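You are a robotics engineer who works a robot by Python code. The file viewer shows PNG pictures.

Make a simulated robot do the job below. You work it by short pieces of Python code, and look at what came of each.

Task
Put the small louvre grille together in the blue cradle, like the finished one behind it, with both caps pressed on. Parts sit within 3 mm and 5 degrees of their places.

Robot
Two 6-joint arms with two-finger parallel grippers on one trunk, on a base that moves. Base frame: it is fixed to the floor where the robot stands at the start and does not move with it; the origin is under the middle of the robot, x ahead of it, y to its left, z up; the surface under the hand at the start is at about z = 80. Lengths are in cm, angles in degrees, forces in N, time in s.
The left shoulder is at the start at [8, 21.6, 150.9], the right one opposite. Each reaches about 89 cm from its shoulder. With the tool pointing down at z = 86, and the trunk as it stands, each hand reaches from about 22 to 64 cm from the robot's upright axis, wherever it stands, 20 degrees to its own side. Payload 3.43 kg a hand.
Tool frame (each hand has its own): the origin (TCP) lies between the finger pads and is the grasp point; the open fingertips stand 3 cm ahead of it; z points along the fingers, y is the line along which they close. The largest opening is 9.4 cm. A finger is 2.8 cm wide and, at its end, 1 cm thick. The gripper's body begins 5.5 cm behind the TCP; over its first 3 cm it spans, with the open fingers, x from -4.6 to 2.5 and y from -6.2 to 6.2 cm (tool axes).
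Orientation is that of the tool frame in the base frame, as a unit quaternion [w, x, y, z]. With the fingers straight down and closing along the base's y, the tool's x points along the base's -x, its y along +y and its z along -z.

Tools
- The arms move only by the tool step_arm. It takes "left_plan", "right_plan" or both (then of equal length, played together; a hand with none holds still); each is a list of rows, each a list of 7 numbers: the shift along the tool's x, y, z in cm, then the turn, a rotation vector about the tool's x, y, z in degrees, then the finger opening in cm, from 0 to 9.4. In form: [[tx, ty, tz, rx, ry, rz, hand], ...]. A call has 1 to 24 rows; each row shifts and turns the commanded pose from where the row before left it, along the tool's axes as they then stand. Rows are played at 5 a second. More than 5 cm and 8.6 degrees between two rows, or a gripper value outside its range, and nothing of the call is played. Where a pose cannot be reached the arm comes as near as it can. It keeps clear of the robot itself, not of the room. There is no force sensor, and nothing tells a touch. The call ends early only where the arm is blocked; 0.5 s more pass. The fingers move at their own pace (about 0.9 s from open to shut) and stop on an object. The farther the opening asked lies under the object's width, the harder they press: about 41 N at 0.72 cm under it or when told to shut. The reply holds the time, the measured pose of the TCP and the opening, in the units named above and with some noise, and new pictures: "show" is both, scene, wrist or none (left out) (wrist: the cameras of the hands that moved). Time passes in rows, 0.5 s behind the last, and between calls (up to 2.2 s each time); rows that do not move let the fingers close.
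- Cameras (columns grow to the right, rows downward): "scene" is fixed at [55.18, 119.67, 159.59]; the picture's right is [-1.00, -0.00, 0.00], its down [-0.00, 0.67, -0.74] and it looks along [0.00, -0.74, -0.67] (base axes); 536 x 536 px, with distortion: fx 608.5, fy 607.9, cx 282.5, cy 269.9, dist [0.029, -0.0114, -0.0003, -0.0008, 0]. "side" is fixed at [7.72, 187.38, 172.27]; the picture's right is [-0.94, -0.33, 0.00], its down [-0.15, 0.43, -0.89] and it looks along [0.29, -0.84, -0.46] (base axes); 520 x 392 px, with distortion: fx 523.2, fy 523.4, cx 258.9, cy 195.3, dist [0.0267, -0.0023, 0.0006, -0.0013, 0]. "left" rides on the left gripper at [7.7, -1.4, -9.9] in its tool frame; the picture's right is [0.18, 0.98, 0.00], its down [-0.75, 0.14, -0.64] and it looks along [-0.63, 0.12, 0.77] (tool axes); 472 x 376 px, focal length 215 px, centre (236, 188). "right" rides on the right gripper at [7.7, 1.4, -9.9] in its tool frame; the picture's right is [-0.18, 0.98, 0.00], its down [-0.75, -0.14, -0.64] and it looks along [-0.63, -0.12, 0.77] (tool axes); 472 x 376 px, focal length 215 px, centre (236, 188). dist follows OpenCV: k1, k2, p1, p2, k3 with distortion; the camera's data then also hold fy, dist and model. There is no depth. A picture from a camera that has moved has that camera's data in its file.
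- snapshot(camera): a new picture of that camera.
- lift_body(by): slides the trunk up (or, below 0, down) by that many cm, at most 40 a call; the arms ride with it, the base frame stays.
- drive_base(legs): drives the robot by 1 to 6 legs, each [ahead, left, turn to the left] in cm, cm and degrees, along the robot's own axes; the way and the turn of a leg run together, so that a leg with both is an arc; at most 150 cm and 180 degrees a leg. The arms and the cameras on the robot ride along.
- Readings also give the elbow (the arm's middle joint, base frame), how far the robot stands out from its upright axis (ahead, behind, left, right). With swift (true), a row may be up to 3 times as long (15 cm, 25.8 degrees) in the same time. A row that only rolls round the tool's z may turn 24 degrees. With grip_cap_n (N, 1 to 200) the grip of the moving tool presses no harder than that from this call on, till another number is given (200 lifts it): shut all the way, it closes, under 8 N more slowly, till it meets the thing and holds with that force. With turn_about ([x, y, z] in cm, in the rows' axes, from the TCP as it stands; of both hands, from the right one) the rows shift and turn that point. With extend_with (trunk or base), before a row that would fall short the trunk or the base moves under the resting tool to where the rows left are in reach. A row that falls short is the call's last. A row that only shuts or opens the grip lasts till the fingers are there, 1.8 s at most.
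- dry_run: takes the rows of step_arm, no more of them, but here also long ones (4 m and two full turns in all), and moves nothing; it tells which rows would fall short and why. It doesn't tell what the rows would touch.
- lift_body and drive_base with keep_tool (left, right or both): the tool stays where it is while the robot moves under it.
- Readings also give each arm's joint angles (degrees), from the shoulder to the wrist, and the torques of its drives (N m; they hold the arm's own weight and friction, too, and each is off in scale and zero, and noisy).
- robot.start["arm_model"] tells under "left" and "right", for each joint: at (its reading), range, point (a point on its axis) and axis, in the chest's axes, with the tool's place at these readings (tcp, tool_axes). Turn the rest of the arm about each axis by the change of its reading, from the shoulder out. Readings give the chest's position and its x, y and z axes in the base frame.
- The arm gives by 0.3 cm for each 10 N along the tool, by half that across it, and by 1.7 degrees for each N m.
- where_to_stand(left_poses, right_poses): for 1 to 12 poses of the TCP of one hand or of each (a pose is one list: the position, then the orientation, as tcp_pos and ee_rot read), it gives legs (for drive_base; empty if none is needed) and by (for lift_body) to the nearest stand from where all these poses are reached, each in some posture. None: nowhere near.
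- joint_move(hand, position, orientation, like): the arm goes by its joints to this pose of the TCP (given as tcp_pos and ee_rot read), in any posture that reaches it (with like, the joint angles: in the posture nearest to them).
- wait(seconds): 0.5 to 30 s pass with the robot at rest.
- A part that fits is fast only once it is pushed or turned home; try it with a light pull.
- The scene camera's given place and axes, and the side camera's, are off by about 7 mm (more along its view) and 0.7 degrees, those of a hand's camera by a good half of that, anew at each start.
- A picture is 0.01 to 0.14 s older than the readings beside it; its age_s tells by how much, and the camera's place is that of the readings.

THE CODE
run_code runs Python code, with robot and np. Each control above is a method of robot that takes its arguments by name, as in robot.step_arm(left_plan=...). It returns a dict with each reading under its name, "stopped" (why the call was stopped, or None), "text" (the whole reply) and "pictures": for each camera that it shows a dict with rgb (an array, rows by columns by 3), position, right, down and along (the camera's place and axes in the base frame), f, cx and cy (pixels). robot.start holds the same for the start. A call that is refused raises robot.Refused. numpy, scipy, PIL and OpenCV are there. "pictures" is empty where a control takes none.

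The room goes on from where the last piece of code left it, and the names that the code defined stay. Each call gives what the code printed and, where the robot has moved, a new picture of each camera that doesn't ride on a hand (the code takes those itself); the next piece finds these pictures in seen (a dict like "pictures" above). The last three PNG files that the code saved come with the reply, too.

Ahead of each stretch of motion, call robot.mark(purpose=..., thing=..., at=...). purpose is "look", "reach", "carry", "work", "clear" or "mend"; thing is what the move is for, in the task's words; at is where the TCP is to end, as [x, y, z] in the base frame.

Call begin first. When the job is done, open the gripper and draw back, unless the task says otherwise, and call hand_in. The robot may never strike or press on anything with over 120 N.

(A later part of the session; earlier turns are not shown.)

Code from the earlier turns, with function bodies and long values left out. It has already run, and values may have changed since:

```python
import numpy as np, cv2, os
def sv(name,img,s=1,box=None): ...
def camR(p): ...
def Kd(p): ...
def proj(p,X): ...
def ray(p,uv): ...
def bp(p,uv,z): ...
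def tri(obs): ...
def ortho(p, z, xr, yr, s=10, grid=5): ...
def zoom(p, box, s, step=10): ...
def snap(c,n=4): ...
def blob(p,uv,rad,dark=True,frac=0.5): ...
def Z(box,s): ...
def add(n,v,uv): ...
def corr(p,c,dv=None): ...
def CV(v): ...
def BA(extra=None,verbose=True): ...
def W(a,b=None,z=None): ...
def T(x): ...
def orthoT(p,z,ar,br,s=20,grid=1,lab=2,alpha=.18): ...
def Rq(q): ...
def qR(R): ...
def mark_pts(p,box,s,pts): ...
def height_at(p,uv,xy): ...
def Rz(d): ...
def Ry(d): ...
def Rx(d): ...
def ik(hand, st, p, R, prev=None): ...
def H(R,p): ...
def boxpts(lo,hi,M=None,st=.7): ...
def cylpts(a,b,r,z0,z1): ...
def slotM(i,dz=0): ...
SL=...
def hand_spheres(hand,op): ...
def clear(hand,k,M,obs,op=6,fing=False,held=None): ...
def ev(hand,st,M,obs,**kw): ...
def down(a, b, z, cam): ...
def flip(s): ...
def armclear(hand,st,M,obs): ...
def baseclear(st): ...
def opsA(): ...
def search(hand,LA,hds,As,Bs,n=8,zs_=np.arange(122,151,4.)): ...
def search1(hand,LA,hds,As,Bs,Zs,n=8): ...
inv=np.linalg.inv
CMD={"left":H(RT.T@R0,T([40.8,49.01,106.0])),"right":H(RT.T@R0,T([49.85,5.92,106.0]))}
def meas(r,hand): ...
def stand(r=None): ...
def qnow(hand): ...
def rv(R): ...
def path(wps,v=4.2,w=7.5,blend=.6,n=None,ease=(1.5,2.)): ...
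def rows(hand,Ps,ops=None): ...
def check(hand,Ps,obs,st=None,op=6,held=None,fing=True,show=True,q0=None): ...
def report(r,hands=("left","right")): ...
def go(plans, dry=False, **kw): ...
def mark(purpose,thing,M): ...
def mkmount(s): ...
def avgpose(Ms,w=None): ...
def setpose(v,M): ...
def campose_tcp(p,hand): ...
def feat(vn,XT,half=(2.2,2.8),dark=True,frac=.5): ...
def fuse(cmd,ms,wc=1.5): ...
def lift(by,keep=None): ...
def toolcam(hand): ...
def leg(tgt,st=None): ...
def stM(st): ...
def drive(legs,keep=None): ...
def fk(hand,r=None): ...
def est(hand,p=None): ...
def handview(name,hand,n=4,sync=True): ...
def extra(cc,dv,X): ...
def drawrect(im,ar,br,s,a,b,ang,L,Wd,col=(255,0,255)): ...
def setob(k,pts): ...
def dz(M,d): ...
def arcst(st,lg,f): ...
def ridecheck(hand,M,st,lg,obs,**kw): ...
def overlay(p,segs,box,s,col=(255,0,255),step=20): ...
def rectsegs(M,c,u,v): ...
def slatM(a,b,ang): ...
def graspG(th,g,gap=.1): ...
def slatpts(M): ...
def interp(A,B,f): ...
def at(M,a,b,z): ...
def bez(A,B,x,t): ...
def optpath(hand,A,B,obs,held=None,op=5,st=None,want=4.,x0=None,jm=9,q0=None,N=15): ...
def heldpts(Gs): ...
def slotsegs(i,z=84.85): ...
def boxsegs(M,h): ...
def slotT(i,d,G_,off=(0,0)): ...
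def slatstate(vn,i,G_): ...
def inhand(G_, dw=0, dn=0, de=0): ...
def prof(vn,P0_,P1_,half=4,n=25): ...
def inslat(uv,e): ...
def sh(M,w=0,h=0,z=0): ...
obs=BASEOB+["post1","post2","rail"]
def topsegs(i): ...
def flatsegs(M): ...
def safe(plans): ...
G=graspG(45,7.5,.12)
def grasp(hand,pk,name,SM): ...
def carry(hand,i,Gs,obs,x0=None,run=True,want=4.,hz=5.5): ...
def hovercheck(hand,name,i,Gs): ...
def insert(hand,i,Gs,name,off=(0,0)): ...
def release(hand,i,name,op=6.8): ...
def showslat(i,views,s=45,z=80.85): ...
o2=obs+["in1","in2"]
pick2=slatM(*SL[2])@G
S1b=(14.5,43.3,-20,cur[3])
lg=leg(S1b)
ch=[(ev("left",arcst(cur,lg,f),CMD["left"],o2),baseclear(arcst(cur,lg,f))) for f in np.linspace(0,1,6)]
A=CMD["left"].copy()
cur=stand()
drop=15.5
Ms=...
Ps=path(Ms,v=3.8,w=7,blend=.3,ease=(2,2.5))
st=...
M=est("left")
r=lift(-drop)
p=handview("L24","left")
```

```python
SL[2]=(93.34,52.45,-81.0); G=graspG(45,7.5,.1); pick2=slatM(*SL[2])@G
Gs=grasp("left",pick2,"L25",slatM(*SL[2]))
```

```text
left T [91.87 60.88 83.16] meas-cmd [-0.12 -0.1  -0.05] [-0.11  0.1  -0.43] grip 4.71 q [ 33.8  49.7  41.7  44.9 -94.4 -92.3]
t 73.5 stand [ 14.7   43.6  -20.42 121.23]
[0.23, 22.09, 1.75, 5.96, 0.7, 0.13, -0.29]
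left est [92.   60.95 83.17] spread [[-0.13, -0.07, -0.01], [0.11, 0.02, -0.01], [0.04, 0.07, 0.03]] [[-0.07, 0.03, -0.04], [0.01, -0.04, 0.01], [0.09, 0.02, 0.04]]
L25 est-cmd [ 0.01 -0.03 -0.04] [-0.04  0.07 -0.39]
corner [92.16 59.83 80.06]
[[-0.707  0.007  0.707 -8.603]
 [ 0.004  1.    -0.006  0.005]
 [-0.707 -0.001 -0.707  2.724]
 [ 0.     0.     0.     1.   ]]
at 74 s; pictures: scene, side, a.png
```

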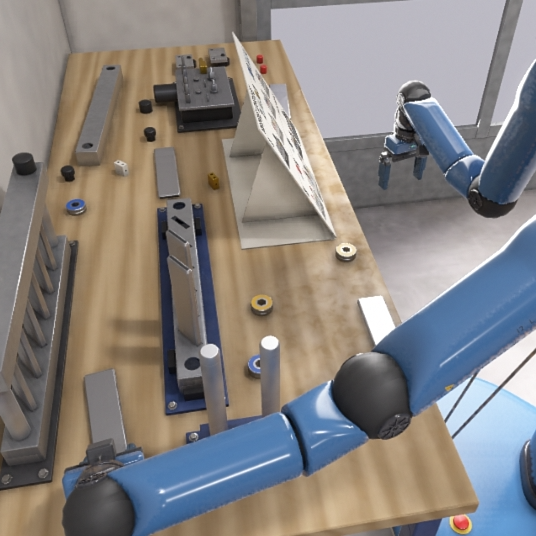

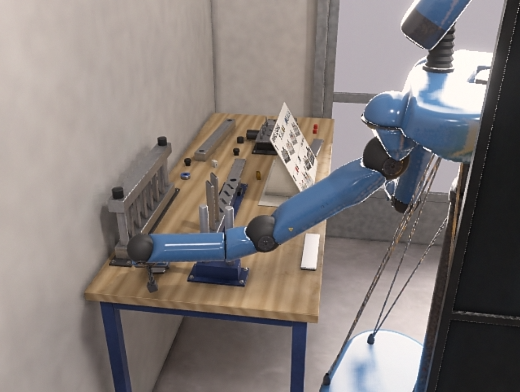

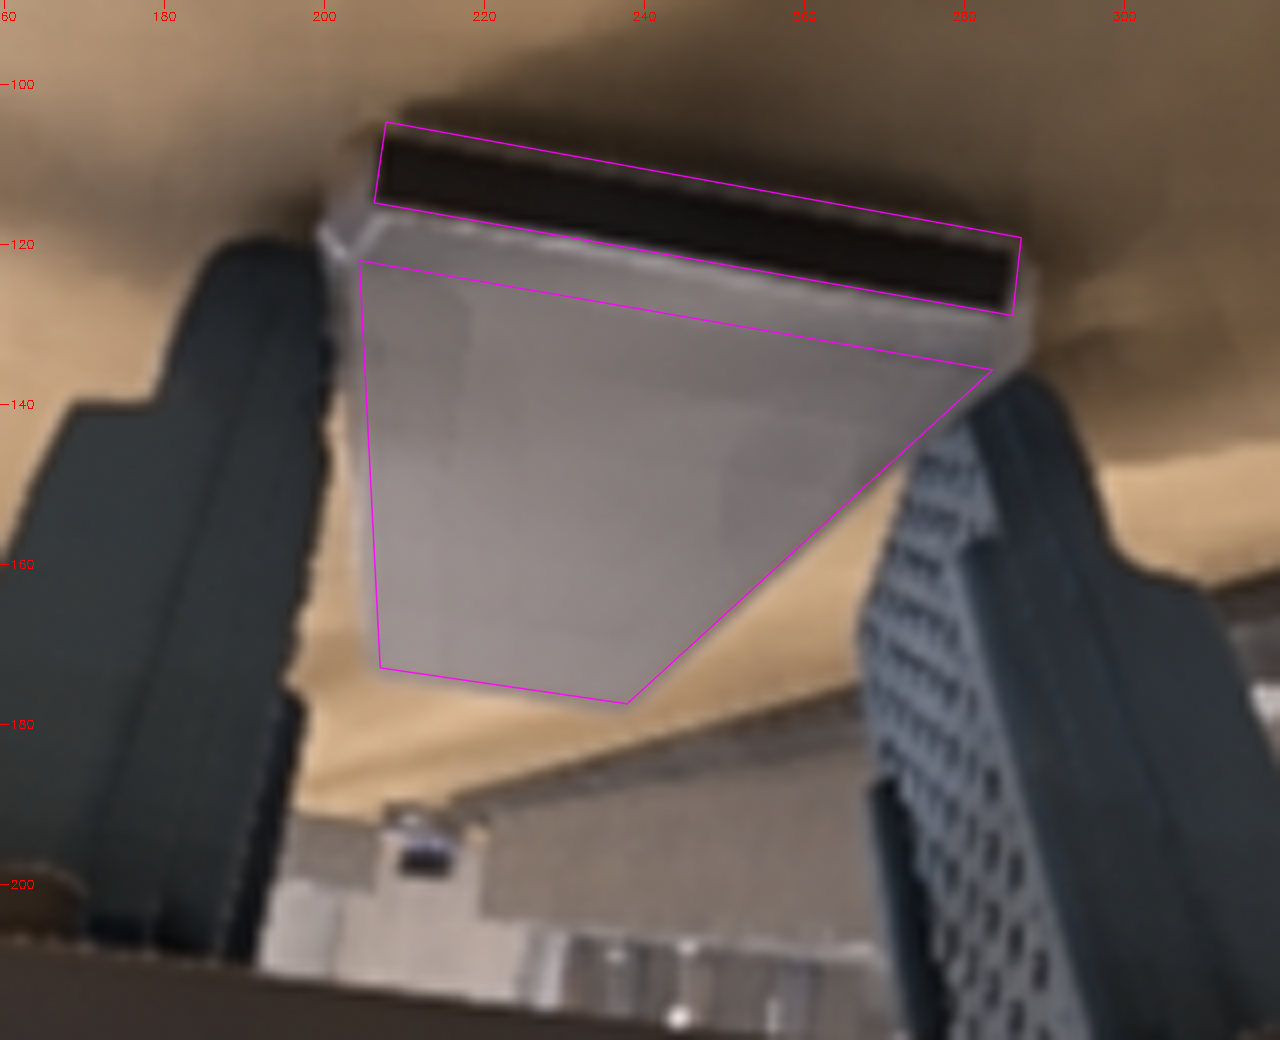

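```python
Gs=inhand(Gs,dn=.12,dw=-.03)
mark("carry","slat",slotM(3)@Gs)
r=lift(19.3)
CMD["left"]=est("left")
A=CMD["left"].copy(); hv=slotM(3,5.5)@Gs
best=[]
for x0 in([0,-6,8,10,-8,8]+[0]*6,[0,-4,10,8,-4,14,-5,-5,0,-10,5,0]):
    Ms=optpath("left",A,dz(hv,.8),o2,held=heldpts(Gs),op=4.7,x0=x0,want=4.5,N=21,q0=qnow("left"))
    Ps=path(Ms+[hv],v=3.5,w=7,blend=.5,ease=(2,2.5)); best.append(Ps)
    check("left",Ps,o2,op=4.7,held=slatpts(inv(Gs)))
```

```text
left T [ 92.04  60.78 102.35] meas-cmd [ 0.04 -0.17 -0.12] [0.18 0.13 0.  ] grip 4.71 q [ 33.7  49.6  42.2  44.8 -94.6 -91.9]
right T [ 24.21 -16.31  91.14] meas-cmd [ 0.02  0.05 -0.02] [-0.   0.  -0.1] grip 9.42 q [  55.1    5.1  104.5    0.1 -109.7   -0.7]
t 76.5 stand [ 14.78  43.52 -20.42 140.15]
left est [ 92.13  60.85 102.32] spread [[-0.09, -0.08, 0.03], [0.12, 0.07, 0.04], [-0.03, 0.01, -0.09]] [[0.01, 0.06, -0.07], [-0.04, -0.07, 0.06], [0.04, 0.03, 0.02]]
opt [  4.    4.6   2.3   7.2 -18.1   8.6   4.1   1.6  -0.3  -3.   -3.9   2.3] 36.4
0 [ 92.1  60.5 102.5] [ 33.  49.  44.  44. -95. -92.] (4.5, 'model', 'held')
1 [ 92.   59.3 103. ] [ 31.  49.  47.  40. -97. -92.] (5.5, 'model', 'held')
2 [ 91.8  57.2 103.8] [ 28.  48.  53.  35. -99. -92.] (6.0, 'model', 'fing')
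3 [ 91.5  54.7 104.6] [  24.   47.   58.   30. -101.  -92.] (6.3, 'model', 'fing')
4 [ 91.2  51.7 105.4] [  19.   46.   62.   24. -102.  -92.] (6.6, 'in2', 'held')
5 [ 90.8  48.5 106.2] [  15.   45.   66.   19. -103.  -93.] (5.5, 'in2', 'held')
6 [ 90.3  45.1 106.9] [  10.   45.   69.   13. -103.  -93.] (5.0, 'in2', 'held')
7 [ 89.6  41.8 107.6] [   5.   45.   70.    7. -103.  -94.] (4.8, 'in2', 'held')
8 [ 88.9  38.5 108.2] [  -0.   45.   71.    1. -103.  -95.] (4.6, 'in2', 'held')
9 [ 88.   35.3 108.6] [  -5.   45.   71.   -6. -102.  -96.] (4.5, 'in2', 'held')
10 [ 86.9  32.5 108.8] [ -10.   45.   71.  -12. -101.  -97.] (4.4, 'in2', 'held')
11 [ 85.6  30.2 108.8] [ -14.   45.   71.  -18. -101.  -99.] (4.6, 'in2', 'held')
12 [ 84.1  28.4 108.6] [ -18.   44.   70.  -25. -100. -100.] (4.7, 'in2', 'held')
13 [ 82.5  27.3 108.1] [ -22.   43.   70.  -31. -100. -102.] (4.3, 'in2', 'held')
14 [ 80.7  26.9 107.3] [ -25.   41.   72.  -37. -100. -105.] (3.5, 'in2', 'held')
15 [ 78.9  27.3 106.3] [ -27.   38.   73.  -43. -100. -107.] (2.6, 'in2', 'held')
16 [ 77.9  27.6 105.3] [ -28.   36.   74.  -45. -100. -107.] (1.9, 'rail', 'held')
17 [ 77.7  27.7 104.9] [ -29.   35.   74.  -46.  -99. -108.] (1.5, 'rail', 'held')
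left rows 18 clear (1.5, 'rail', 'held', 17) joint margin 12 maxD 65.9 max dq 6
opt [  2.8   2.8   1.9   7.2 -17.5   8.5   2.9   1.6   1.4  -3.7  -6.2  -1.9] 36.3
0 [ 92.1  60.4 102.5] [ 33.  49.  44.  44. -95. -92.] (4.5, 'model', 'held')
1 [ 91.8  59.1 102.9] [ 31.  48.  49.  40. -97. -91.] (5.5, 'model', 'held')
2 [ 91.5  57.  103.6] [ 28.  46.  55.  35. -99. -91.] (6.3, 'model', 'fing')
3 [ 91.1  54.4 104.3] [  24.   45.   60.   31. -101.  -91.] (6.7, 'model', 'fing')
4 [ 90.7  51.5 105.1] [  20.   44.   65.   25. -102.  -91.] (6.4, 'in2', 'held')
5 [ 90.3  48.3 105.9] [  15.   44.   69.   20. -102.  -91.] (5.5, 'in2', 'held')
6 [ 89.8  45.1 106.6] [  10.   43.   71.   15. -103.  -91.] (5.1, 'in2', 'held')
7 [ 89.3  41.9 107.3] [   6.   44.   72.    9. -103.  -91.] (4.8, 'in2', 'held')
8 [ 88.6  38.7 107.9] [   1.   44.   73.    4. -102.  -92.] (4.7, 'in2', 'held')
9 [ 87.8  35.6 108.4] [  -4.   44.   73.   -3. -102.  -93.] (4.4, 'in2', 'held')
10 [ 86.8  32.9 108.7] [  -9.   45.   72.   -9. -101.  -94.] (4.4, 'in2', 'held')
11 [ 85.7  30.6 108.7] [ -13.   45.   71.  -15. -101.  -95.] (4.6, 'in2', 'held')
12 [ 84.5  28.8 108.6] [ -17.   45.   71.  -21. -101.  -97.] (4.7, 'in2', 'held')
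13 [ 83.1  27.7 108.3] [ -20.   44.   71.  -27. -100.  -99.] (4.5, 'in2', 'held')
14 [ 81.6  27.1 107.7] [ -23.   42.   71.  -33. -100. -101.] (4.0, 'rail', 'held')
15 [ 80.1  27.  107. ] [ -25.   40.   72.  -38. -100. -104.] (3.2, 'in2', 'held')
16 [ 78.6  27.4 106.1] [ -27.   37.   73.  -43. -100. -107.] (2.5, 'rail', 'held')
17 [ 77.9  27.7 105.2] [ -28.   35.   74.  -45. -100. -107.] (1.8, 'rail', 'held')
18 [ 77.7  27.7 104.9] [ -29.   35.   74.  -46.  -99. -108.] (1.5, 'rail', 'held')
left rows 19 clear (1.5, 'rail', 'held', 18) joint margin 12 maxD 65.8 max dq 6
at 76 s; pictures: scene, side
```

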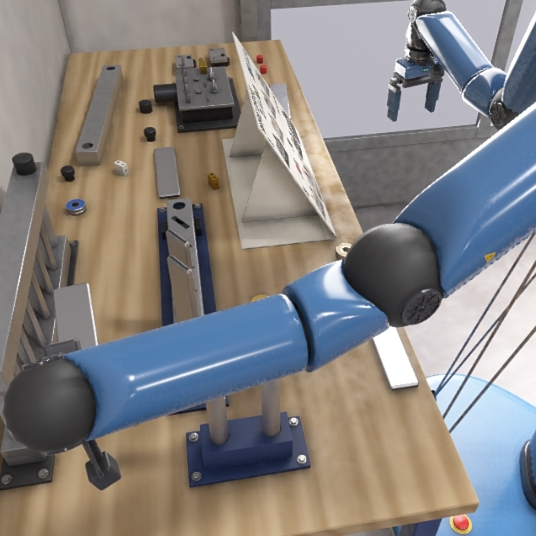

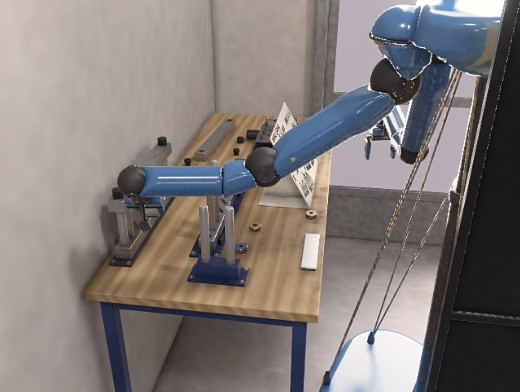

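```python
Ps=best[1]
safe({"left":(Ps+[slotM(3,3)@Gs,slotM(3,-.3)@Gs],0)})
print(ev("left",stand(),slotM(3,-.1)@Gs,o2))
r=go({"left":(Ps,0)}); print(r["left_joint torques"])
M=hovercheck("left","L26",3,Gs)
```

```text
{'q': array([ -29.,   34.,   66.,  -45.,  -93., -101.]), 'D': np.float64(61.1), 'marg': 22, 'cl': (3.6, 'sign', 'wr'), 'el': array([ 45.,  43., 112.])}
left T [ 77.77  27.82 104.97] meas-cmd [0.11 0.07 0.09] [-0.05 -0.1   0.1 ] grip 4.71 q [ -28.6   35.1   73.8  -45.9  -99.3 -107.5]
t 80.8 stand [ 14.75  43.49 -20.42 140.15]
[0.0, 19.2, 1.46, 6.87, -0.84, 0.4, -0.33]
left est [ 77.82  27.75 105.03] spread [[-0.05, 0.07, -0.06], [0.07, -0.07, 0.06], [-0.04, 0.01, -0.01]] [[0.07, 0.02, -0.02], [-0.04, 0.01, 0.01], [-0.04, -0.05, 0.02]]
L26 est-cmd [0.15 0.   0.14] [-0.11 -0.12  0.12]
slat tip [80.09 29.29 86.45] top [ 80.05  29.33 106.45] slot [79.9  29.32] tilt [-0.11 -0.12  0.12]
next slot seen off by [ 0.07 -0.07] [0.96 4.74]
at 81 s; pictures: scene, side, a.png
```

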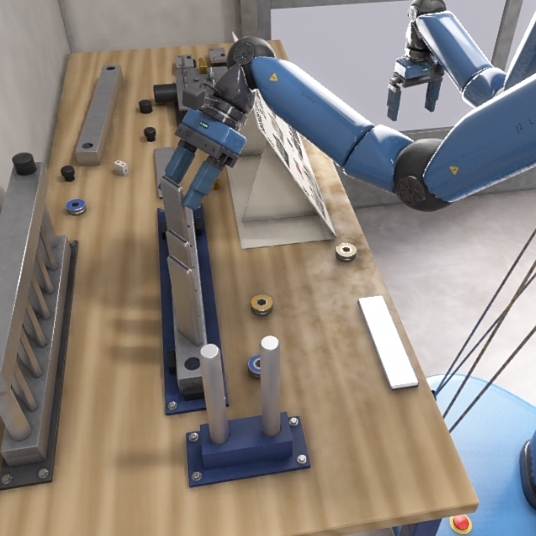

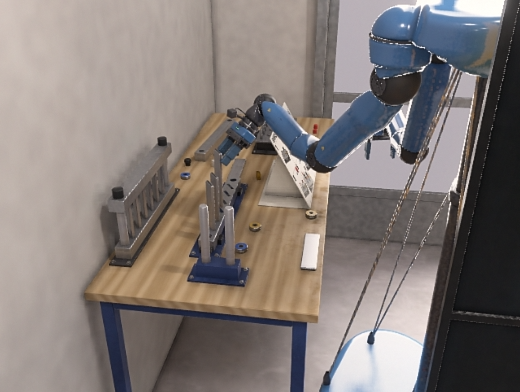

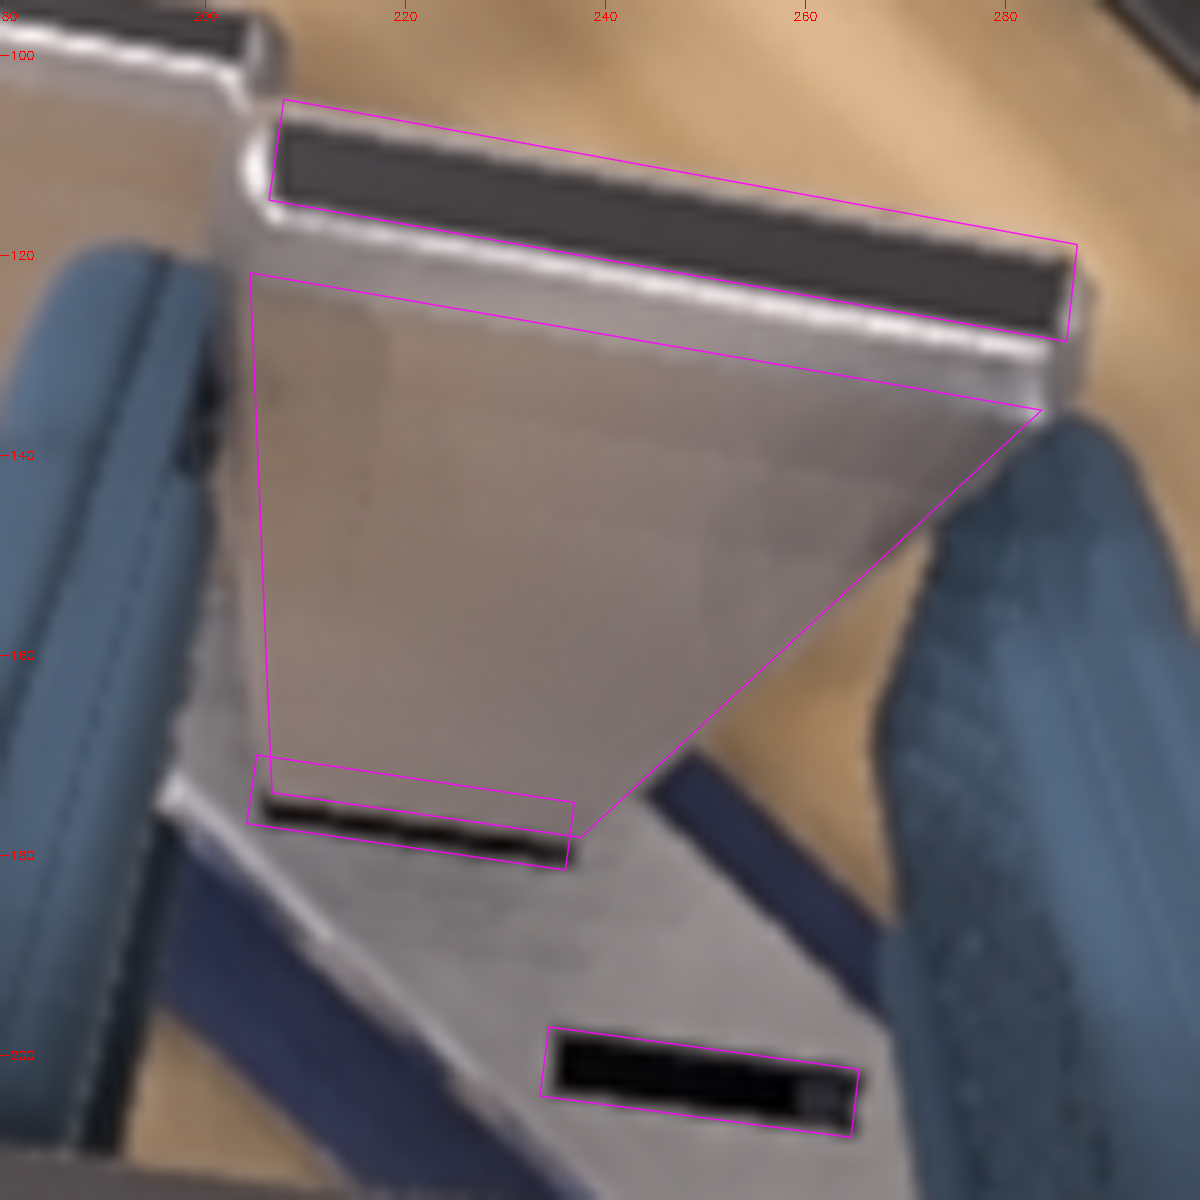

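```python
ok=insert("left",3,Gs,"L27",off=(.03,-.07)); print(ok)
if ok: release("left",3,"L28")
```

```text
left T [ 77.47  27.65 102.23] meas-cmd [-0.23 -0.03 -0.15] [ 0.2  -0.46  0.31] grip 4.71 q [ -29.    34.    70.4  -45.9  -96.4 -104.1]
t 82.8 stand [ 14.77  43.53 -20.41 140.15]
[-0.55, 20.12, 1.44, 6.69, -0.66, 0.29, -0.26]
left est [ 77.53  27.67 102.23] spread [[-0.06, -0.02, -0.0], [0.08, 0.0, 0.04], [-0.03, 0.02, -0.05]] [[0.07, -0.07, 0.13], [-0.06, 0.07, -0.1], [-0.01, -0.01, -0.04]]
left T [77.52 27.66 99.4 ] meas-cmd [-0.18 -0.02  0.14] [ 0.02 -0.19 -0.02] grip 4.71 q [ -28.8   33.5   66.1  -45.3  -93.  -100.9]
t 83.9 stand [ 14.76  43.53 -20.42 140.15]
[-0.9, 19.0, 1.29, 6.69, -0.5, 0.2, -0.18]
left est [77.58 27.68 99.39] spread [[-0.05, -0.01, 0.01], [0.06, -0.05, 0.09], [-0.01, 0.09, -0.15]] [[0.01, -0.06, -0.02], [-0.02, 0.02, -0.03], [0.02, 0.05, 0.06]]
L27 est-cmd [-0.12 -0.    0.13] [ 0.01 -0.13  0.  ]
slat tip [79.85 29.25 80.81] top [ 79.81  29.25 100.81] slot [79.9  29.32] tilt [ 0.01 -0.13  0.  ]
True
left T [ 75.96  26.42 103.94] meas-cmd [-0.1  -0.11  0.08] [ 0.02 -0.19 -0.02] grip 6.81 q [ -31.    34.5   72.6  -46.2  -99.7 -104.8]
t 85.8 stand [ 14.74  43.5  -20.42 140.15]
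left est [ 75.97  26.38 103.9 ] spread [[-0.02, 0.04, 0.04], [0.04, -0.03, 0.03], [-0.03, -0.01, -0.1]] [[0.01, -0.05, -0.01], [-0.0, 0.03, 0.0], [-0.01, 0.03, 0.01]]
L28 est-cmd [-0.09 -0.14  0.04] [ 0.01 -0.14 -0.01]
at 86 s; pictures: scene, side, a.png
```

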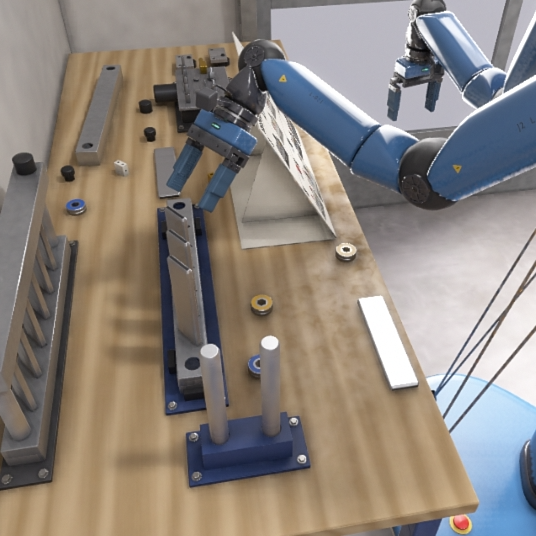

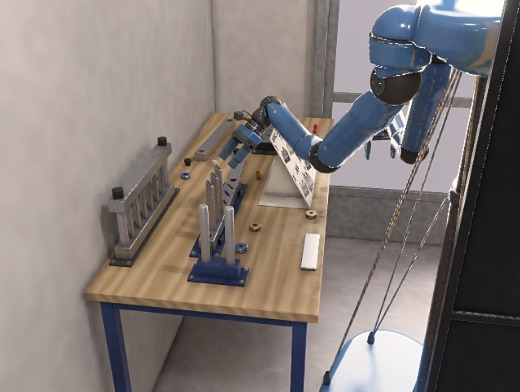

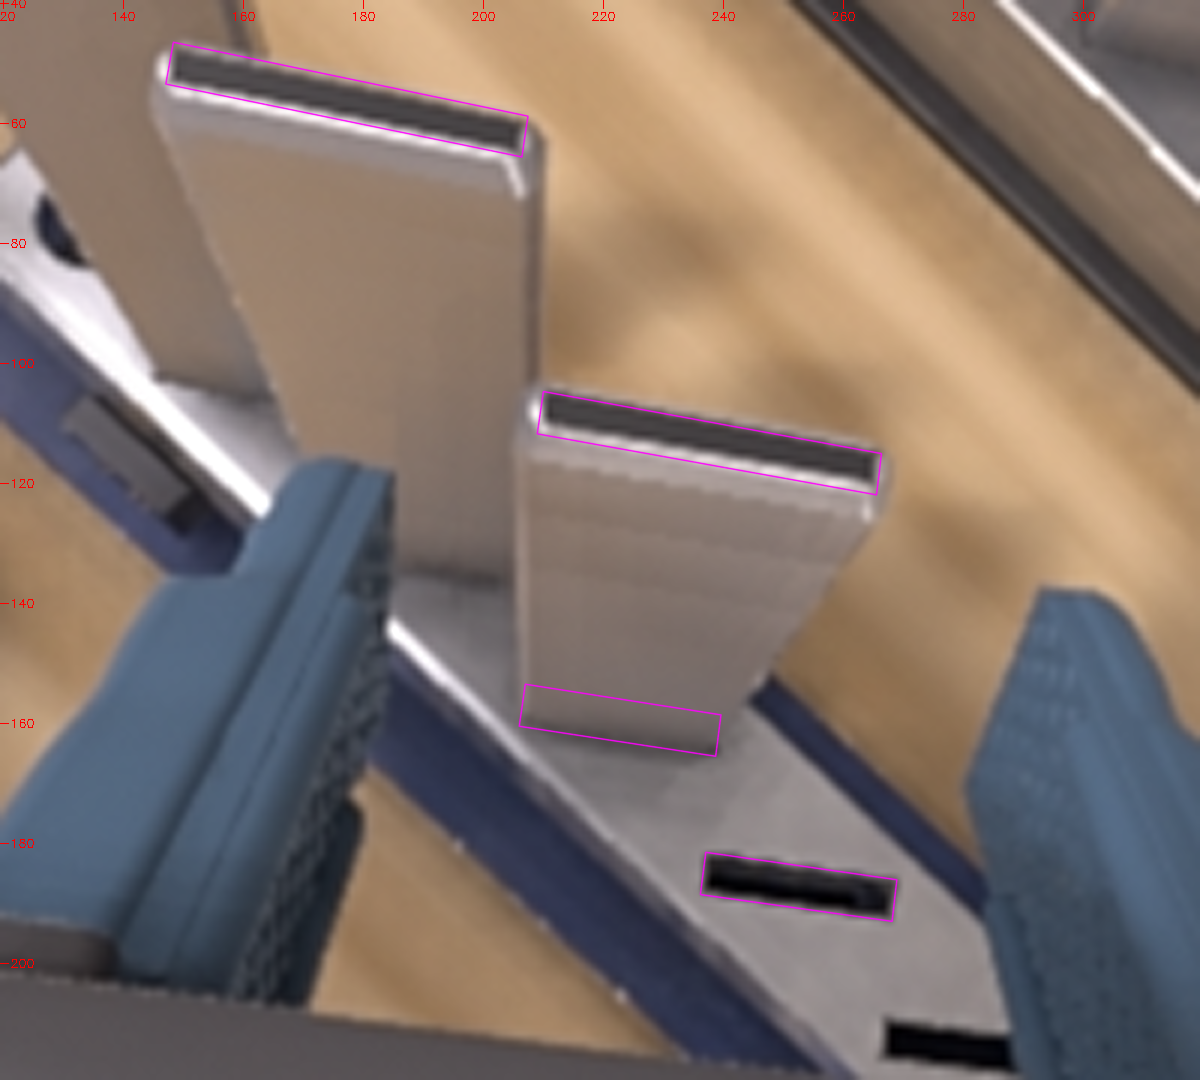

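```python
SL[1]=(47.66,43.8,-90); pick1=slatM(*SL[1])@G
o3=obs+["in1","in2","in3"]
print(ev("left",stand(),pick1,o3)); print(ev("left",stand(),flip(1)@G,o3)); print(ev("left",stand(),slotM(4,-.1)@G,o3))
A=CMD["left"].copy()
Ms=optpath("left",A,dz(pick1,4.5),o3,op=6.8,want=4.5,x0=[-3,-2,3,0,0,3]+[0]*6,q0=qnow("left"))
Ps=path(Ms+[dz(pick1,2.5)],v=4.2,w=7.5,blend=.5,ease=(2,2.5))
check("left",Ps,o3,op=6.8)
go({"left":(Ps+[pick1],6.8)},dry=True)
```

```text
{'q': array([  39.,  -25.,  107.,   43.,  -97., -109.]), 'D': np.float64(46.5), 'marg': 18, 'cl': (3.1, 'table', 'cam'), 'el': array([ 18.,  57., 106.])}
{'q': array([ -46.,   15.,   66.,  -20., -122.,  152.]), 'D': np.float64(61.2), 'marg': -7, 'cl': (1.5, 'small', 'cam'), 'el': array([ 35.,  49., 106.])}
{'q': array([-32.,  44.,  48., -45., -90., -93.]), 'D': np.float64(65.2), 'marg': 25, 'cl': (1.7, 'sign', 'wr'), 'el': array([ 47.,  39., 117.])}
opt [-5.7 -5.6 -0.9  2.6  2.1 -0.9 -5.1 -0.1  1.  -0.3 -1.1  1.3] 50.7
0 [ 75.2  26.6 103.6] [ -31.   33.   75.  -45. -100. -104.] (2.8, 'in3', 'fing')
1 [ 73.   27.3 102.6] [ -31.   29.   82.  -41. -102. -102.] (3.6, 'in3', 'fing')
2 [ 70.4  28.4 101.3] [ -31.   24.   90.  -35. -104.  -99.] (5.0, 'in3', 'fing')
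3 [ 68.   29.9 100. ] [ -30.   19.   97.  -28. -106.  -96.] (6.1, 'in3', 'fing')
4 [66.  31.7 98.8] [ -28.   15.  103.  -22. -106.  -92.] (7.5, 'in3', 'fing')
5 [64.1 33.6 97.6] [ -25.   10.  109.  -15. -106.  -89.] (9.3, 'in3', 'fing')
6 [62.4 35.7 96.4] [ -21.    5.  113.   -9. -105.  -86.] (11.3, 'in3', 'fing')
7 [60.8 37.8 95.3] [ -17.    0.  117.   -2. -103.  -84.] (11.8, 'small', 'fing')
8 [59.3 40.1 94.1] [ -12.   -5.  120.    5. -101.  -83.] (10.1, 'post2', 'cam')
9 [57.8 42.3 93.1] [ -6.  -9. 122.  13. -99. -84.] (9.5, 'post2', 'cam')
10 [56.2 44.5 92. ] [  1. -13. 122.  20. -97. -85.] (10.2, 'post2', 'cam')
11 [54.5 46.6 91. ] [  9. -17. 122.  26. -96. -88.] (10.9, 'post2', 'body')
12 [52.7 48.6 89.9] [ 17. -21. 121.  33. -96. -92.] (10.6, 'post2', 'body')
13 [50.6 50.4 88.9] [ 26. -23. 119.  38. -98. -97.] (10.5, 'table', 'cam')
14 [48.6 51.8 87.8] [  35.  -26.  117.   42. -101. -102.] (8.1, 'table', 'cam')
15 [47.8 52.3 86.3] [  38.  -26.  114.   43. -101. -105.] (6.3, 'table', 'cam')
16 [47.7 52.4 85.7] [  39.  -26.  112.   43. -100. -106.] (5.6, 'table', 'cam')
left rows 17 clear (2.8, 'in3', 'fing', 0) joint margin 9 maxD 58.5 max dq 9
left hand would fall short: row 14, 15, 16, 17, 18 (row 14: the arm would meet the robot's body; short by 1.0 cm and 2.0 degrees; the last pose is in reach with the trunk moved by -65.0 cm; with extend_with the robot looks for a place from which the rows are in reach)
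at 86 s; pictures: scene, side
```

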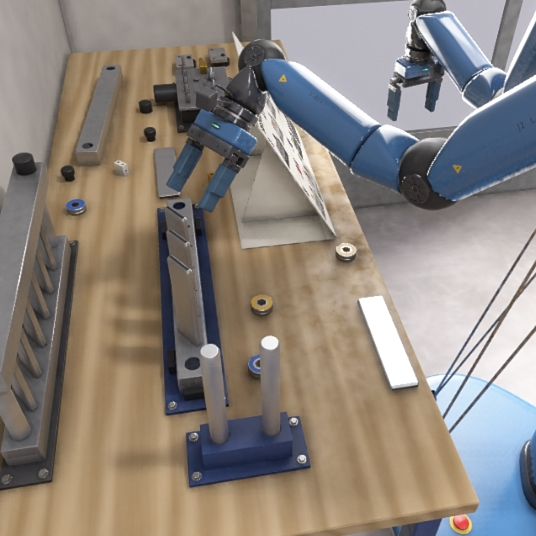

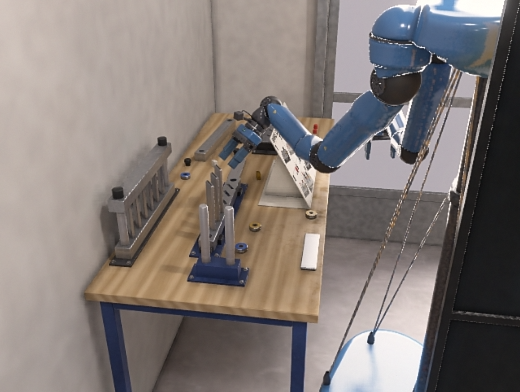

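```python
G48=graspG(48,8.0,.1); pick1=slatM(*SL[1])@G48
print(ev("left",stand(),slotM(4,-.1)@G48,o3),ev("left",stand(),pick1,o3))
res=[]
for hd in(-25,-20,-10,0):
  for a in(8,11,14):
    for bb in range(18,40,3):
      for z in(140.15,145):
        st=(a,bb,hd,z)
        E=[ev("left",st,M,o3) for M in(pick1,dz(pick1,4),slotM(4,-.1)@G48,slotM(4,6.5)@G48)]
        if any(e is None for e in E): continue
        q1=min(e["q"][1] for e in E); mg=min(e["marg"] for e in E); D=max(e["D"] for e in E)
        if q1>-8 and mg>=6 and D<66: res.append((np.hypot(a-14.7,bb-43.5)+abs(hd+20.4)*.3+abs(z-140.15),st,q1,mg,D,min(e["cl"][0] for e in E[2:]),baseclear(st)))
for r_ in sorted(res)[:14]: print(r_)
```

```text
{'q': array([-32.,  44.,  50., -42., -91., -95.]), 'D': np.float64(64.7), 'marg': 24, 'cl': (2.3, 'sign', 'box'), 'el': array([ 47.,  39., 117.])} {'q': array([  43.,  -24.,  105.,   44., -100., -112.]), 'D': np.float64(47.5), 'marg': 15, 'cl': (2.2, 'table', 'cam'), 'el': array([ 19.,  57., 106.])}
(np.float64(24.488135966175214), (14, 30, 0, 145), np.float64(-6.0), 7, np.float64(65.5), 2.3, np.float64(15.0))
(np.float64(27.879760495051364), (11, 27, 0, 145), np.float64(0.0), 6, np.float64(65.9), 2.3, np.float64(19.2))
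at 86 s; pictures: none, as the robot has not moved
```

```python
SL[5]=(82.3,-13.6,-88.7); SL[6]=(51.2,-42.0,-96.8)
sv("a.png",showslat(5,["S23","L7"])); sv("b.png",showslat(6,["S23","R0"]))
G47=graspG(47,8.0,.1)
o6=obs+["in1","in2","in3"]
def okz(hand,st3,Ms,obs_,zs_):
    out=[]
    for z in zs_:
        st=st3+(z,); ks=[ik(hand,st,M[:3,3],M[:3,:3]) for M in Ms]
        if any(k is None or k["D"]>66.8 or k["q"][1]<-8 for k in ks): out.append(-99); continue
        out.append(min(armclear(hand,st,M,obs_) for M in Ms))
    return np.array(out)
OPS=[("pick1",[flip(1)@G47,dz(flip(1)@G47,3)],o6),("ins4",[slotM(4,d)@G47 for d in(0,6.5)],o6),("pick5",[flip(5)@G47],o6),("ins5",[slotM(5,d)@G47 for d in(0,6.5)],o6),("pick6",[flip(6)@G47,dz(flip(6)@G47,3)],o6),("ins6",[slotM(6,d)@G47 for d in(0,6.5)],o6),("top",[down(97.6,-42.4,84.3,-95.6)],o6)]
zs_=np.array([122,126,130,134,138,142,146,150.5]); res=[]
for hd in(0,10,20,30):
  for a in(15,18,21,24):
    for bb in range(-29,-10,3):
        if baseclear((a,bb,hd))<5: continue
        A_=np.array([okz("right",(a,bb,hd),Ms_,o_,zs_) for n_,Ms_,o_ in OPS]); m=A_.max(1)
        res.append((round(m.min()+.1*np.minimum(m,6).mean(),2),(a,bb,hd)," ".join("%s:%.1f@%d-%d"%(l[0],m[i],zs_[A_[i]>min(m[i]-.5,3)].min(),zs_[A_[i]>min(m[i]-.5,3)].max()) for i,l in enumerate(OPS))))
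for r_ in sorted(res,key=lambda r:-r[0])[:14]: print(r_)
```

```text
(np.float64(2.63), (18, -26, 30), 'pick1:6.1@122-122 ins4:4.2@134-138 pick5:4.6@134-142 ins5:4.4@138-146 pick6:2.2@150-150 ins6:4.4@142-150 top:8.0@122-126')
(np.float64(2.54), (21, -23, 20), 'pick1:6.1@122-122 ins4:4.1@134-138 pick5:4.6@134-142 ins5:4.4@142-146 pick6:2.1@150-150 ins6:4.4@142-150 top:9.7@122-130')
(np.float64(2.51), (24, -20, 10), 'pick1:6.1@122-122 ins4:4.1@134-138 pick5:4.6@134-142 ins5:4.4@142-150 pick6:2.1@150-150 ins6:4.4@142-150 top:8.2@122-126')
(np.float64(2.46), (24, -11, 10), 'pick1:6.1@122-138 ins4:4.4@142-150 pick5:3.4@138-142 ins5:4.2@146-150 pick6:2.1@150-150 ins6:2.3@150-150 top:4.5@122-126')
(np.float64(2.31), (18, -17, 30), 'pick1:6.1@122-138 ins4:4.4@142-150 pick5:3.8@134-142 ins5:4.3@146-150 pick6:1.9@150-150 ins6:2.7@150-150 top:4.8@122-126')
(np.float64(2.27), (21, -14, 20), 'pick1:6.1@122-138 ins4:4.4@142-150 pick5:3.7@134-142 ins5:4.3@146-150 pick6:1.9@150-150 ins6:2.7@150-150 top:4.6@122-126')
(np.float64(2.21), (18, -23, 30), 'pick1:6.1@122-126 ins4:4.2@138-142 pick5:4.6@134-142 ins5:4.4@142-150 pick6:1.8@150-150 ins6:4.3@146-150 top:7.8@122-126')
(np.float64(2.18), (24, -17, 10), 'pick1:6.1@122-130 ins4:4.4@138-146 pick5:4.6@134-142 ins5:4.4@142-150 pick6:1.7@150-150 ins6:4.2@146-150 top:7.4@122-126')
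(np.float64(2.16), (24, -14, 10), 'pick1:6.1@122-134 ins4:4.4@142-150 pick5:4.6@134-142 ins5:4.4@142-150 pick6:1.7@150-150 ins6:3.8@146-150 top:5.9@122-126')
(np.float64(2.13), (21, -20, 20), 'pick1:6.1@122-126 ins4:4.2@138-142 pick5:4.6@134-142 ins5:4.4@142-150 pick6:1.7@150-150 ins6:4.3@146-150 top:7.8@122-126')
(np.float64(2.1), (18, -20, 30), 'pick1:6.1@122-134 ins4:4.4@138-146 pick5:4.6@134-142 ins5:4.4@142-150 pick6:1.7@150-150 ins6:4.1@146-150 top:6.3@122-126')
(np.float64(2.05), (21, -17, 20), 'pick1:6.1@122-134 ins4:4.4@142-146 pick5:4.6@134-142 ins5:4.4@142-150 pick6:1.6@150-150 ins6:4.1@146-150 top:6.1@122-126')
(np.float64(2.0), (24, -11, 20), 'pick1:6.1@122-142 ins4:4.3@146-150 pick5:2.4@142-146 ins5:4.0@146-150 pick6:1.7@150-150 ins6:2.7@150-150 top:3.1@130-130')
(np.float64(1.55), (21, -11, 20), 'pick1:6.1@122-138 ins4:4.4@142-150 pick5:2.5@138-142 ins5:4.1@146-150 pick6:2.6@150-150 ins6:1.2@150-150 top:3.4@126-126')
at 86 s; pictures: a.png, b.png
```

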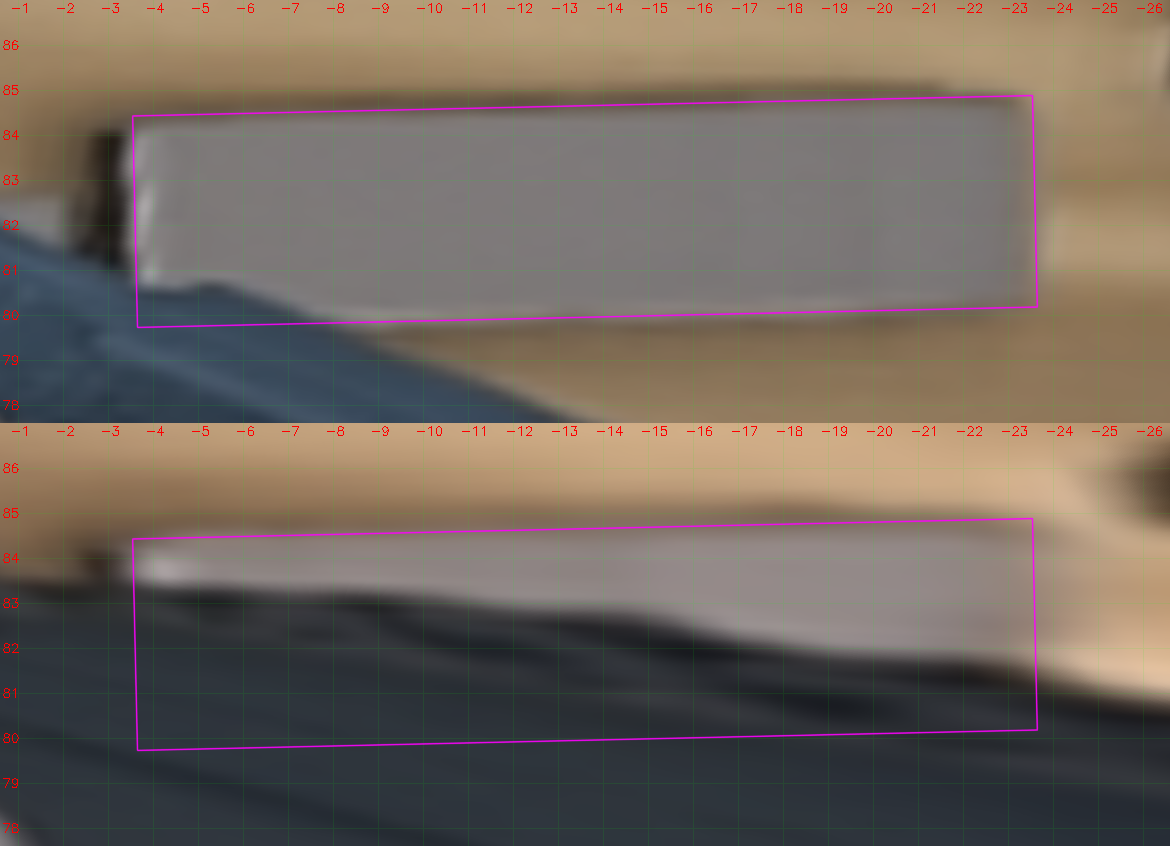

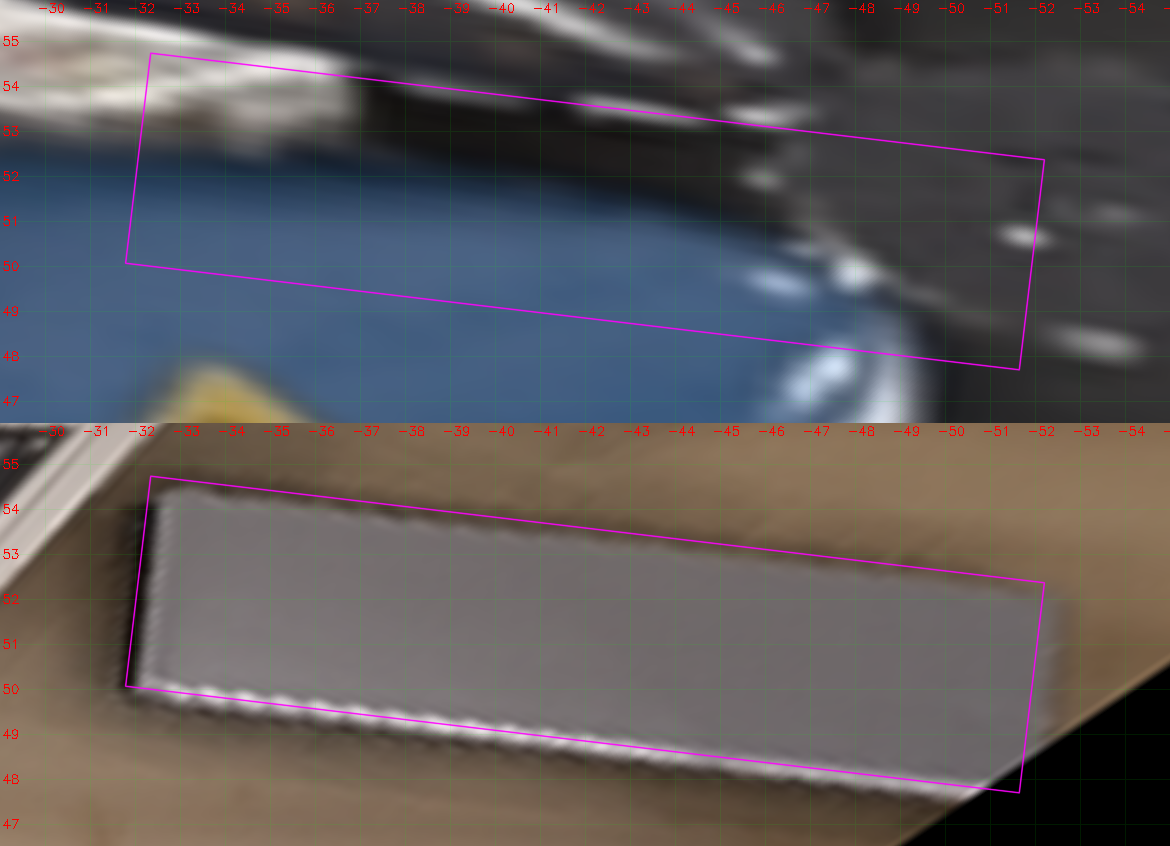

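```python
res=[]
for th in(45,46.5):
  Gt=graspG(th,8.1,.1); pk=slatM(*SL[1])@Gt
  for hd in(-10,-5,0,5,10):
    for a in(12,14,16,18):
      for bb in range(24,38,2):
        for z in(140.15,143,146):
          st=(a,bb,hd,z); ks=[ik("left",st,M[:3,3],M[:3,:3]) for M in(pk,dz(pk,3),slotM(4,-.1)@Gt,slotM(4,6.5)@Gt)]
          if any(k is None for k in ks): continue
          q1=min(k["q"][1] for k in ks); mg=min(k["marg"] for k in ks); D=max(k["D"] for k in ks)
          if q1>-11 and mg>=6 and D<66.3: res.append((round(mg,1),th,st,round(q1),round(D,1)))
for r_ in sorted(res,reverse=True)[:8]: print(r_)
print([r_ for r_ in sorted(res,reverse=True) if r_[2][3]<141][:5])
for th in(45,46.5): print(ev("left",(14,31,0,143),slotM(4,-.1)@graspG(th,8.1,.1),o3))
```

```text
(np.float64(11.5), 46.5, (18, 32, 5, 146), -11, np.float64(66.2))
(np.float64(11.5), 45, (16, 32, 0, 146), -11, np.float64(66.0))
(np.float64(10.8), 46.5, (16, 32, 0, 146), -10, np.float64(65.9))
(np.float64(10.7), 45, (14, 32, -5, 146), -10, np.float64(65.7))
(np.float64(10.5), 45, (14, 30, 0, 146), -7, np.float64(66.1))
(np.float64(10.0), 46.5, (14, 32, -5, 146), -9, np.float64(65.5))
(np.float64(9.9), 45, (18, 30, 5, 146), -10, np.float64(65.1))
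(np.float64(9.8), 46.5, (14, 30, 0, 146), -6, np.float64(66.0))
[(np.float64(6.5), 46.5, (14, 34, 0, 140.15), -11, np.float64(65.9)), (np.float64(6.1), 45, (12, 34, -5, 140.15), -11, np.float64(65.6))]
{'q': array([-42.,  42.,  47., -44., -80., -99.]), 'D': np.float64(65.4), 'marg': 35, 'cl': (2.0, 'sign', 'box'), 'el': array([ 42.,  35., 119.])}
{'q': array([ -41.,   42.,   48.,  -43.,  -81., -100.]), 'D': np.float64(65.2), 'marg': 34, 'cl': (2.1, 'sign', 'box'), 'el': array([ 42.,  35., 119.])}
at 86 s; pictures: none, as the robot has not moved
```

```python
cur=stand(); S1c=(14,33.5,0,cur[3]); G46=graspG(46,8.1,.1); pick1=slatM(*SL[1])@G46
TOC=stM(cur)@inv(stM(S1c))
for M in(pick1,dz(pick1,3),slotM(4,-.1)@G46,slotM(4,6.5)@G46): print(ev("left",S1c,M,o3))
hov=dz(pick1,4.5); pre=TOC@hov; print(pre[:3,3].round(1))
lg=leg(S1c); print(lg)
ridecheck("left",pre,cur,lg,o3+["flat1"],op=6.8); ridecheck("right",CMD["right"],cur,lg,o3,op=9.4)
A=CMD["left"].copy()
Ms=optpath("left",A,pre,o3,op=6.8,want=4.5,x0=[-3,-2,3,0,0,3]+[0]*6,q0=qnow("left"),jm=7)
Ps=path(Ms,v=4.2,w=7.5,blend=.5,ease=(2,2.5))
check("left",Ps,o3,op=6.8)
go({"left":(Ps+[TOC@pick1],6.8)},dry=True)
```

```text
{'q': array([  26.,  -10.,   95.,   42., -105., -113.]), 'D': np.float64(51.5), 'marg': 10, 'cl': (2.8, 'table', 'cam'), 'el': array([ 20.,  54., 104.])}
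{'q': array([  26.,  -11.,  101.,   43., -109., -109.]), 'D': np.float64(49.0), 'marg': 6, 'cl': (5.8, 'table', 'cam'), 'el': array([ 19.,  54., 104.])}
{'q': array([-43.,  46.,  45., -43., -83., -99.]), 'D': np.float64(65.6), 'marg': 32, 'cl': (2.1, 'sign', 'box'), 'el': array([ 43.,  35., 118.])}
{'q': array([ -43.,   46.,   57.,  -43.,  -91., -107.]), 'D': np.float64(63.4), 'marg': 24, 'cl': (5.6, 'sign', 'box'), 'el': array([ 43.,  35., 118.])}
[53.1 50.1 87.7]
[1.0, -10.0, 20.4]
left ride (3.9, 'flat1', 'fing', np.float64(0.0)) ends [47.6 53.1 87.7] base 4.6
right ride (4.5, 'sign', 'fing', np.float64(1.0)) ends [ 43.7 -19.3  91.2] base 4.6
opt [-6.6 -5.8 -0.3  2.5  1.2 -1.1 -3.6 -0.1  0.9 -0.2 -0.1  0.6] 41.9
0 [ 75.2  26.5 103.6] [ -31.   33.   75.  -45. -101. -105.] (2.8, 'in3', 'fing')
1 [ 73.2  27.1 102.6] [ -31.   30.   81.  -40. -103. -104.] (3.6, 'in3', 'fing')
2 [ 70.7  28.1 101.4] [ -30.   26.   88.  -34. -105. -102.] (5.0, 'in3', 'fing')
3 [ 68.7  29.4 100.1] [ -29.   22.   94.  -27. -107. -100.] (6.0, 'in3', 'fing')
4 [66.9 31.  98.8] [ -26.   18.  100.  -20. -108.  -98.] (7.0, 'in3', 'fing')
5 [65.4 32.8 97.5] [ -23.   14.  104.  -12. -108.  -96.] (8.2, 'in3', 'fing')
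6 [64.1 34.8 96.3] [ -19.   10.  108.   -5. -108.  -94.] (9.5, 'in3', 'fing')
7 [62.9 36.9 95.1] [ -14.    6.  110.    2. -107.  -94.] (10.2, 'in2', 'body')
8 [61.7 39.  93.9] [  -9.    3.  112.   10. -106.  -94.] (8.5, 'post2', 'cam')
9 [60.5 41.1 92.7] [  -3.   -0.  112.   17. -106.  -95.] (6.2, 'post2', 'cam')
10 [59.3 43.2 91.6] [   3.   -3.  112.   24. -106.  -97.] (4.8, 'post2', 'cam')
11 [58.  45.3 90.5] [   9.   -6.  111.   30. -106.  -99.] (4.8, 'post2', 'cam')
12 [56.4 47.2 89.4] [  15.   -8.  109.   35. -107. -102.] (4.5, 'post2', 'fore')
13 [54.7 48.8 88.5] [  21.   -9.  106.   40. -109. -104.] (4.8, 'post2', 'fore')
14 [53.5 49.8 87.9] [  25.  -11.  105.   43. -110. -106.] (5.9, 'post2', 'fore')
15 [53.1 50.1 87.7] [  26.  -11.  104.   44. -111. -107.] (6.4, 'post2', 'fore')
left rows 16 clear (2.8, 'in3', 'fing', 0) joint margin 4 maxD 58.6 max dq 7
every row is in reach
at 86 s; pictures: scene, side
```

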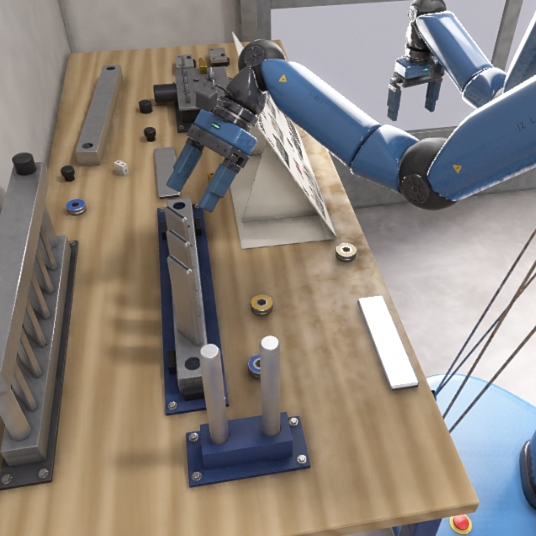

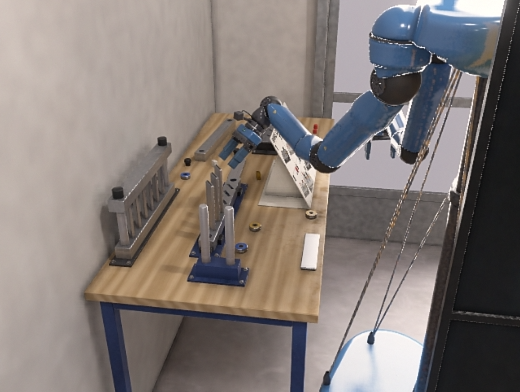

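```python
hv=slotM(4,5.5)@G46; q0=ik("left",S1c,pick1[:3,3],pick1[:3,:3])["q"]
Mc=optpath("left",dz(pick1,1.5),dz(hv,1.0),o3,held=heldpts(G46),op=4.7,st=S1c,x0=[0,0,4,0,0,8]+[0]*6,want=4.5,q0=q0,jm=7,N=21)
Pc=path([pick1]+Mc+[hv],v=3.8,w=7,blend=.5,ease=(2,2.5))
check("left",Pc,o3,st=S1c,op=4.7,held=slatpts(inv(G46)),q0=q0)
```

```text
opt [ 2.2  0.3  1.8  1.4 -1.6 14.6 -0.3 -9.   0.6 -7.3 -0.1  4. ] 43.9
0 [47.9 52.9 83.9] [  26.  -10.   97.   42. -105. -111.] (3.6, 'table', 'cam')
1 [49.2 51.8 85.8] [  22.  -10.  100.   42. -106. -109.] (5.8, 'table', 'cam')
2 [51.4 49.8 87.9] [  16.   -8.  104.   42. -104. -105.] (7.9, 'small', 'held')
3 [53.6 47.8 90.1] [  10.   -7.  108.   39. -103. -102.] (6.7, 'small', 'held')
4 [55.7 45.7 92.4] [   4.   -4.  111.   36. -102.  -99.] (6.1, 'small', 'held')
5 [57.8 43.6 94.7] [  -2.   -1.  113.   31. -103.  -97.] (6.4, 'small', 'held')
6 [59.7 41.6 97. ] [  -8.    3.  114.   25. -104.  -95.] (7.4, 'small', 'held')
7 [61.6 39.6 99.1] [ -13.    7.  115.   18. -105.  -94.] (8.8, 'post2', 'cam')
8 [ 63.4  37.6 101.1] [ -18.   11.  114.   11. -106.  -95.] (9.5, 'sign', 'held')
9 [ 65.1  35.7 102.9] [ -23.   15.  112.    4. -108.  -97.] (9.3, 'small', 'held')
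10 [ 66.8  33.8 104.6] [ -27.   19.  109.   -3. -108.  -99.] (7.8, 'in3', 'fing')
11 [ 68.5  31.9 105.9] [ -30.   23.  105.  -10. -108. -102.] (6.5, 'in3', 'held')
12 [ 70.1  30.1 107. ] [ -34.   27.  100.  -17. -107. -104.] (5.6, 'in3', 'held')
13 [ 71.7  28.2 107.7] [ -36.   31.   93.  -24. -105. -107.] (5.2, 'in3', 'held')
14 [ 73.4  26.4 108.1] [ -39.   34.   86.  -30. -102. -108.] (4.6, 'rail', 'held')
15 [ 75.1  24.5 107.9] [ -41.   39.   76.  -35.  -98. -109.] (3.7, 'rail', 'held')
16 [ 76.6  22.8 107.1] [ -42.   43.   65.  -40.  -94. -108.] (2.8, 'rail', 'held')
17 [ 77.4  22.  106. ] [ -43.   45.   58.  -42.  -91. -107.] (1.9, 'rail', 'held')
18 [ 77.7  21.7 105.6] [ -43.   46.   55.  -43.  -90. -106.] (1.5, 'rail', 'held')
left rows 19 clear (1.5, 'rail', 'held', 18) joint margin 7 maxD 63.7 max dq 11
at 86 s; pictures: none, as the robot has not moved
```

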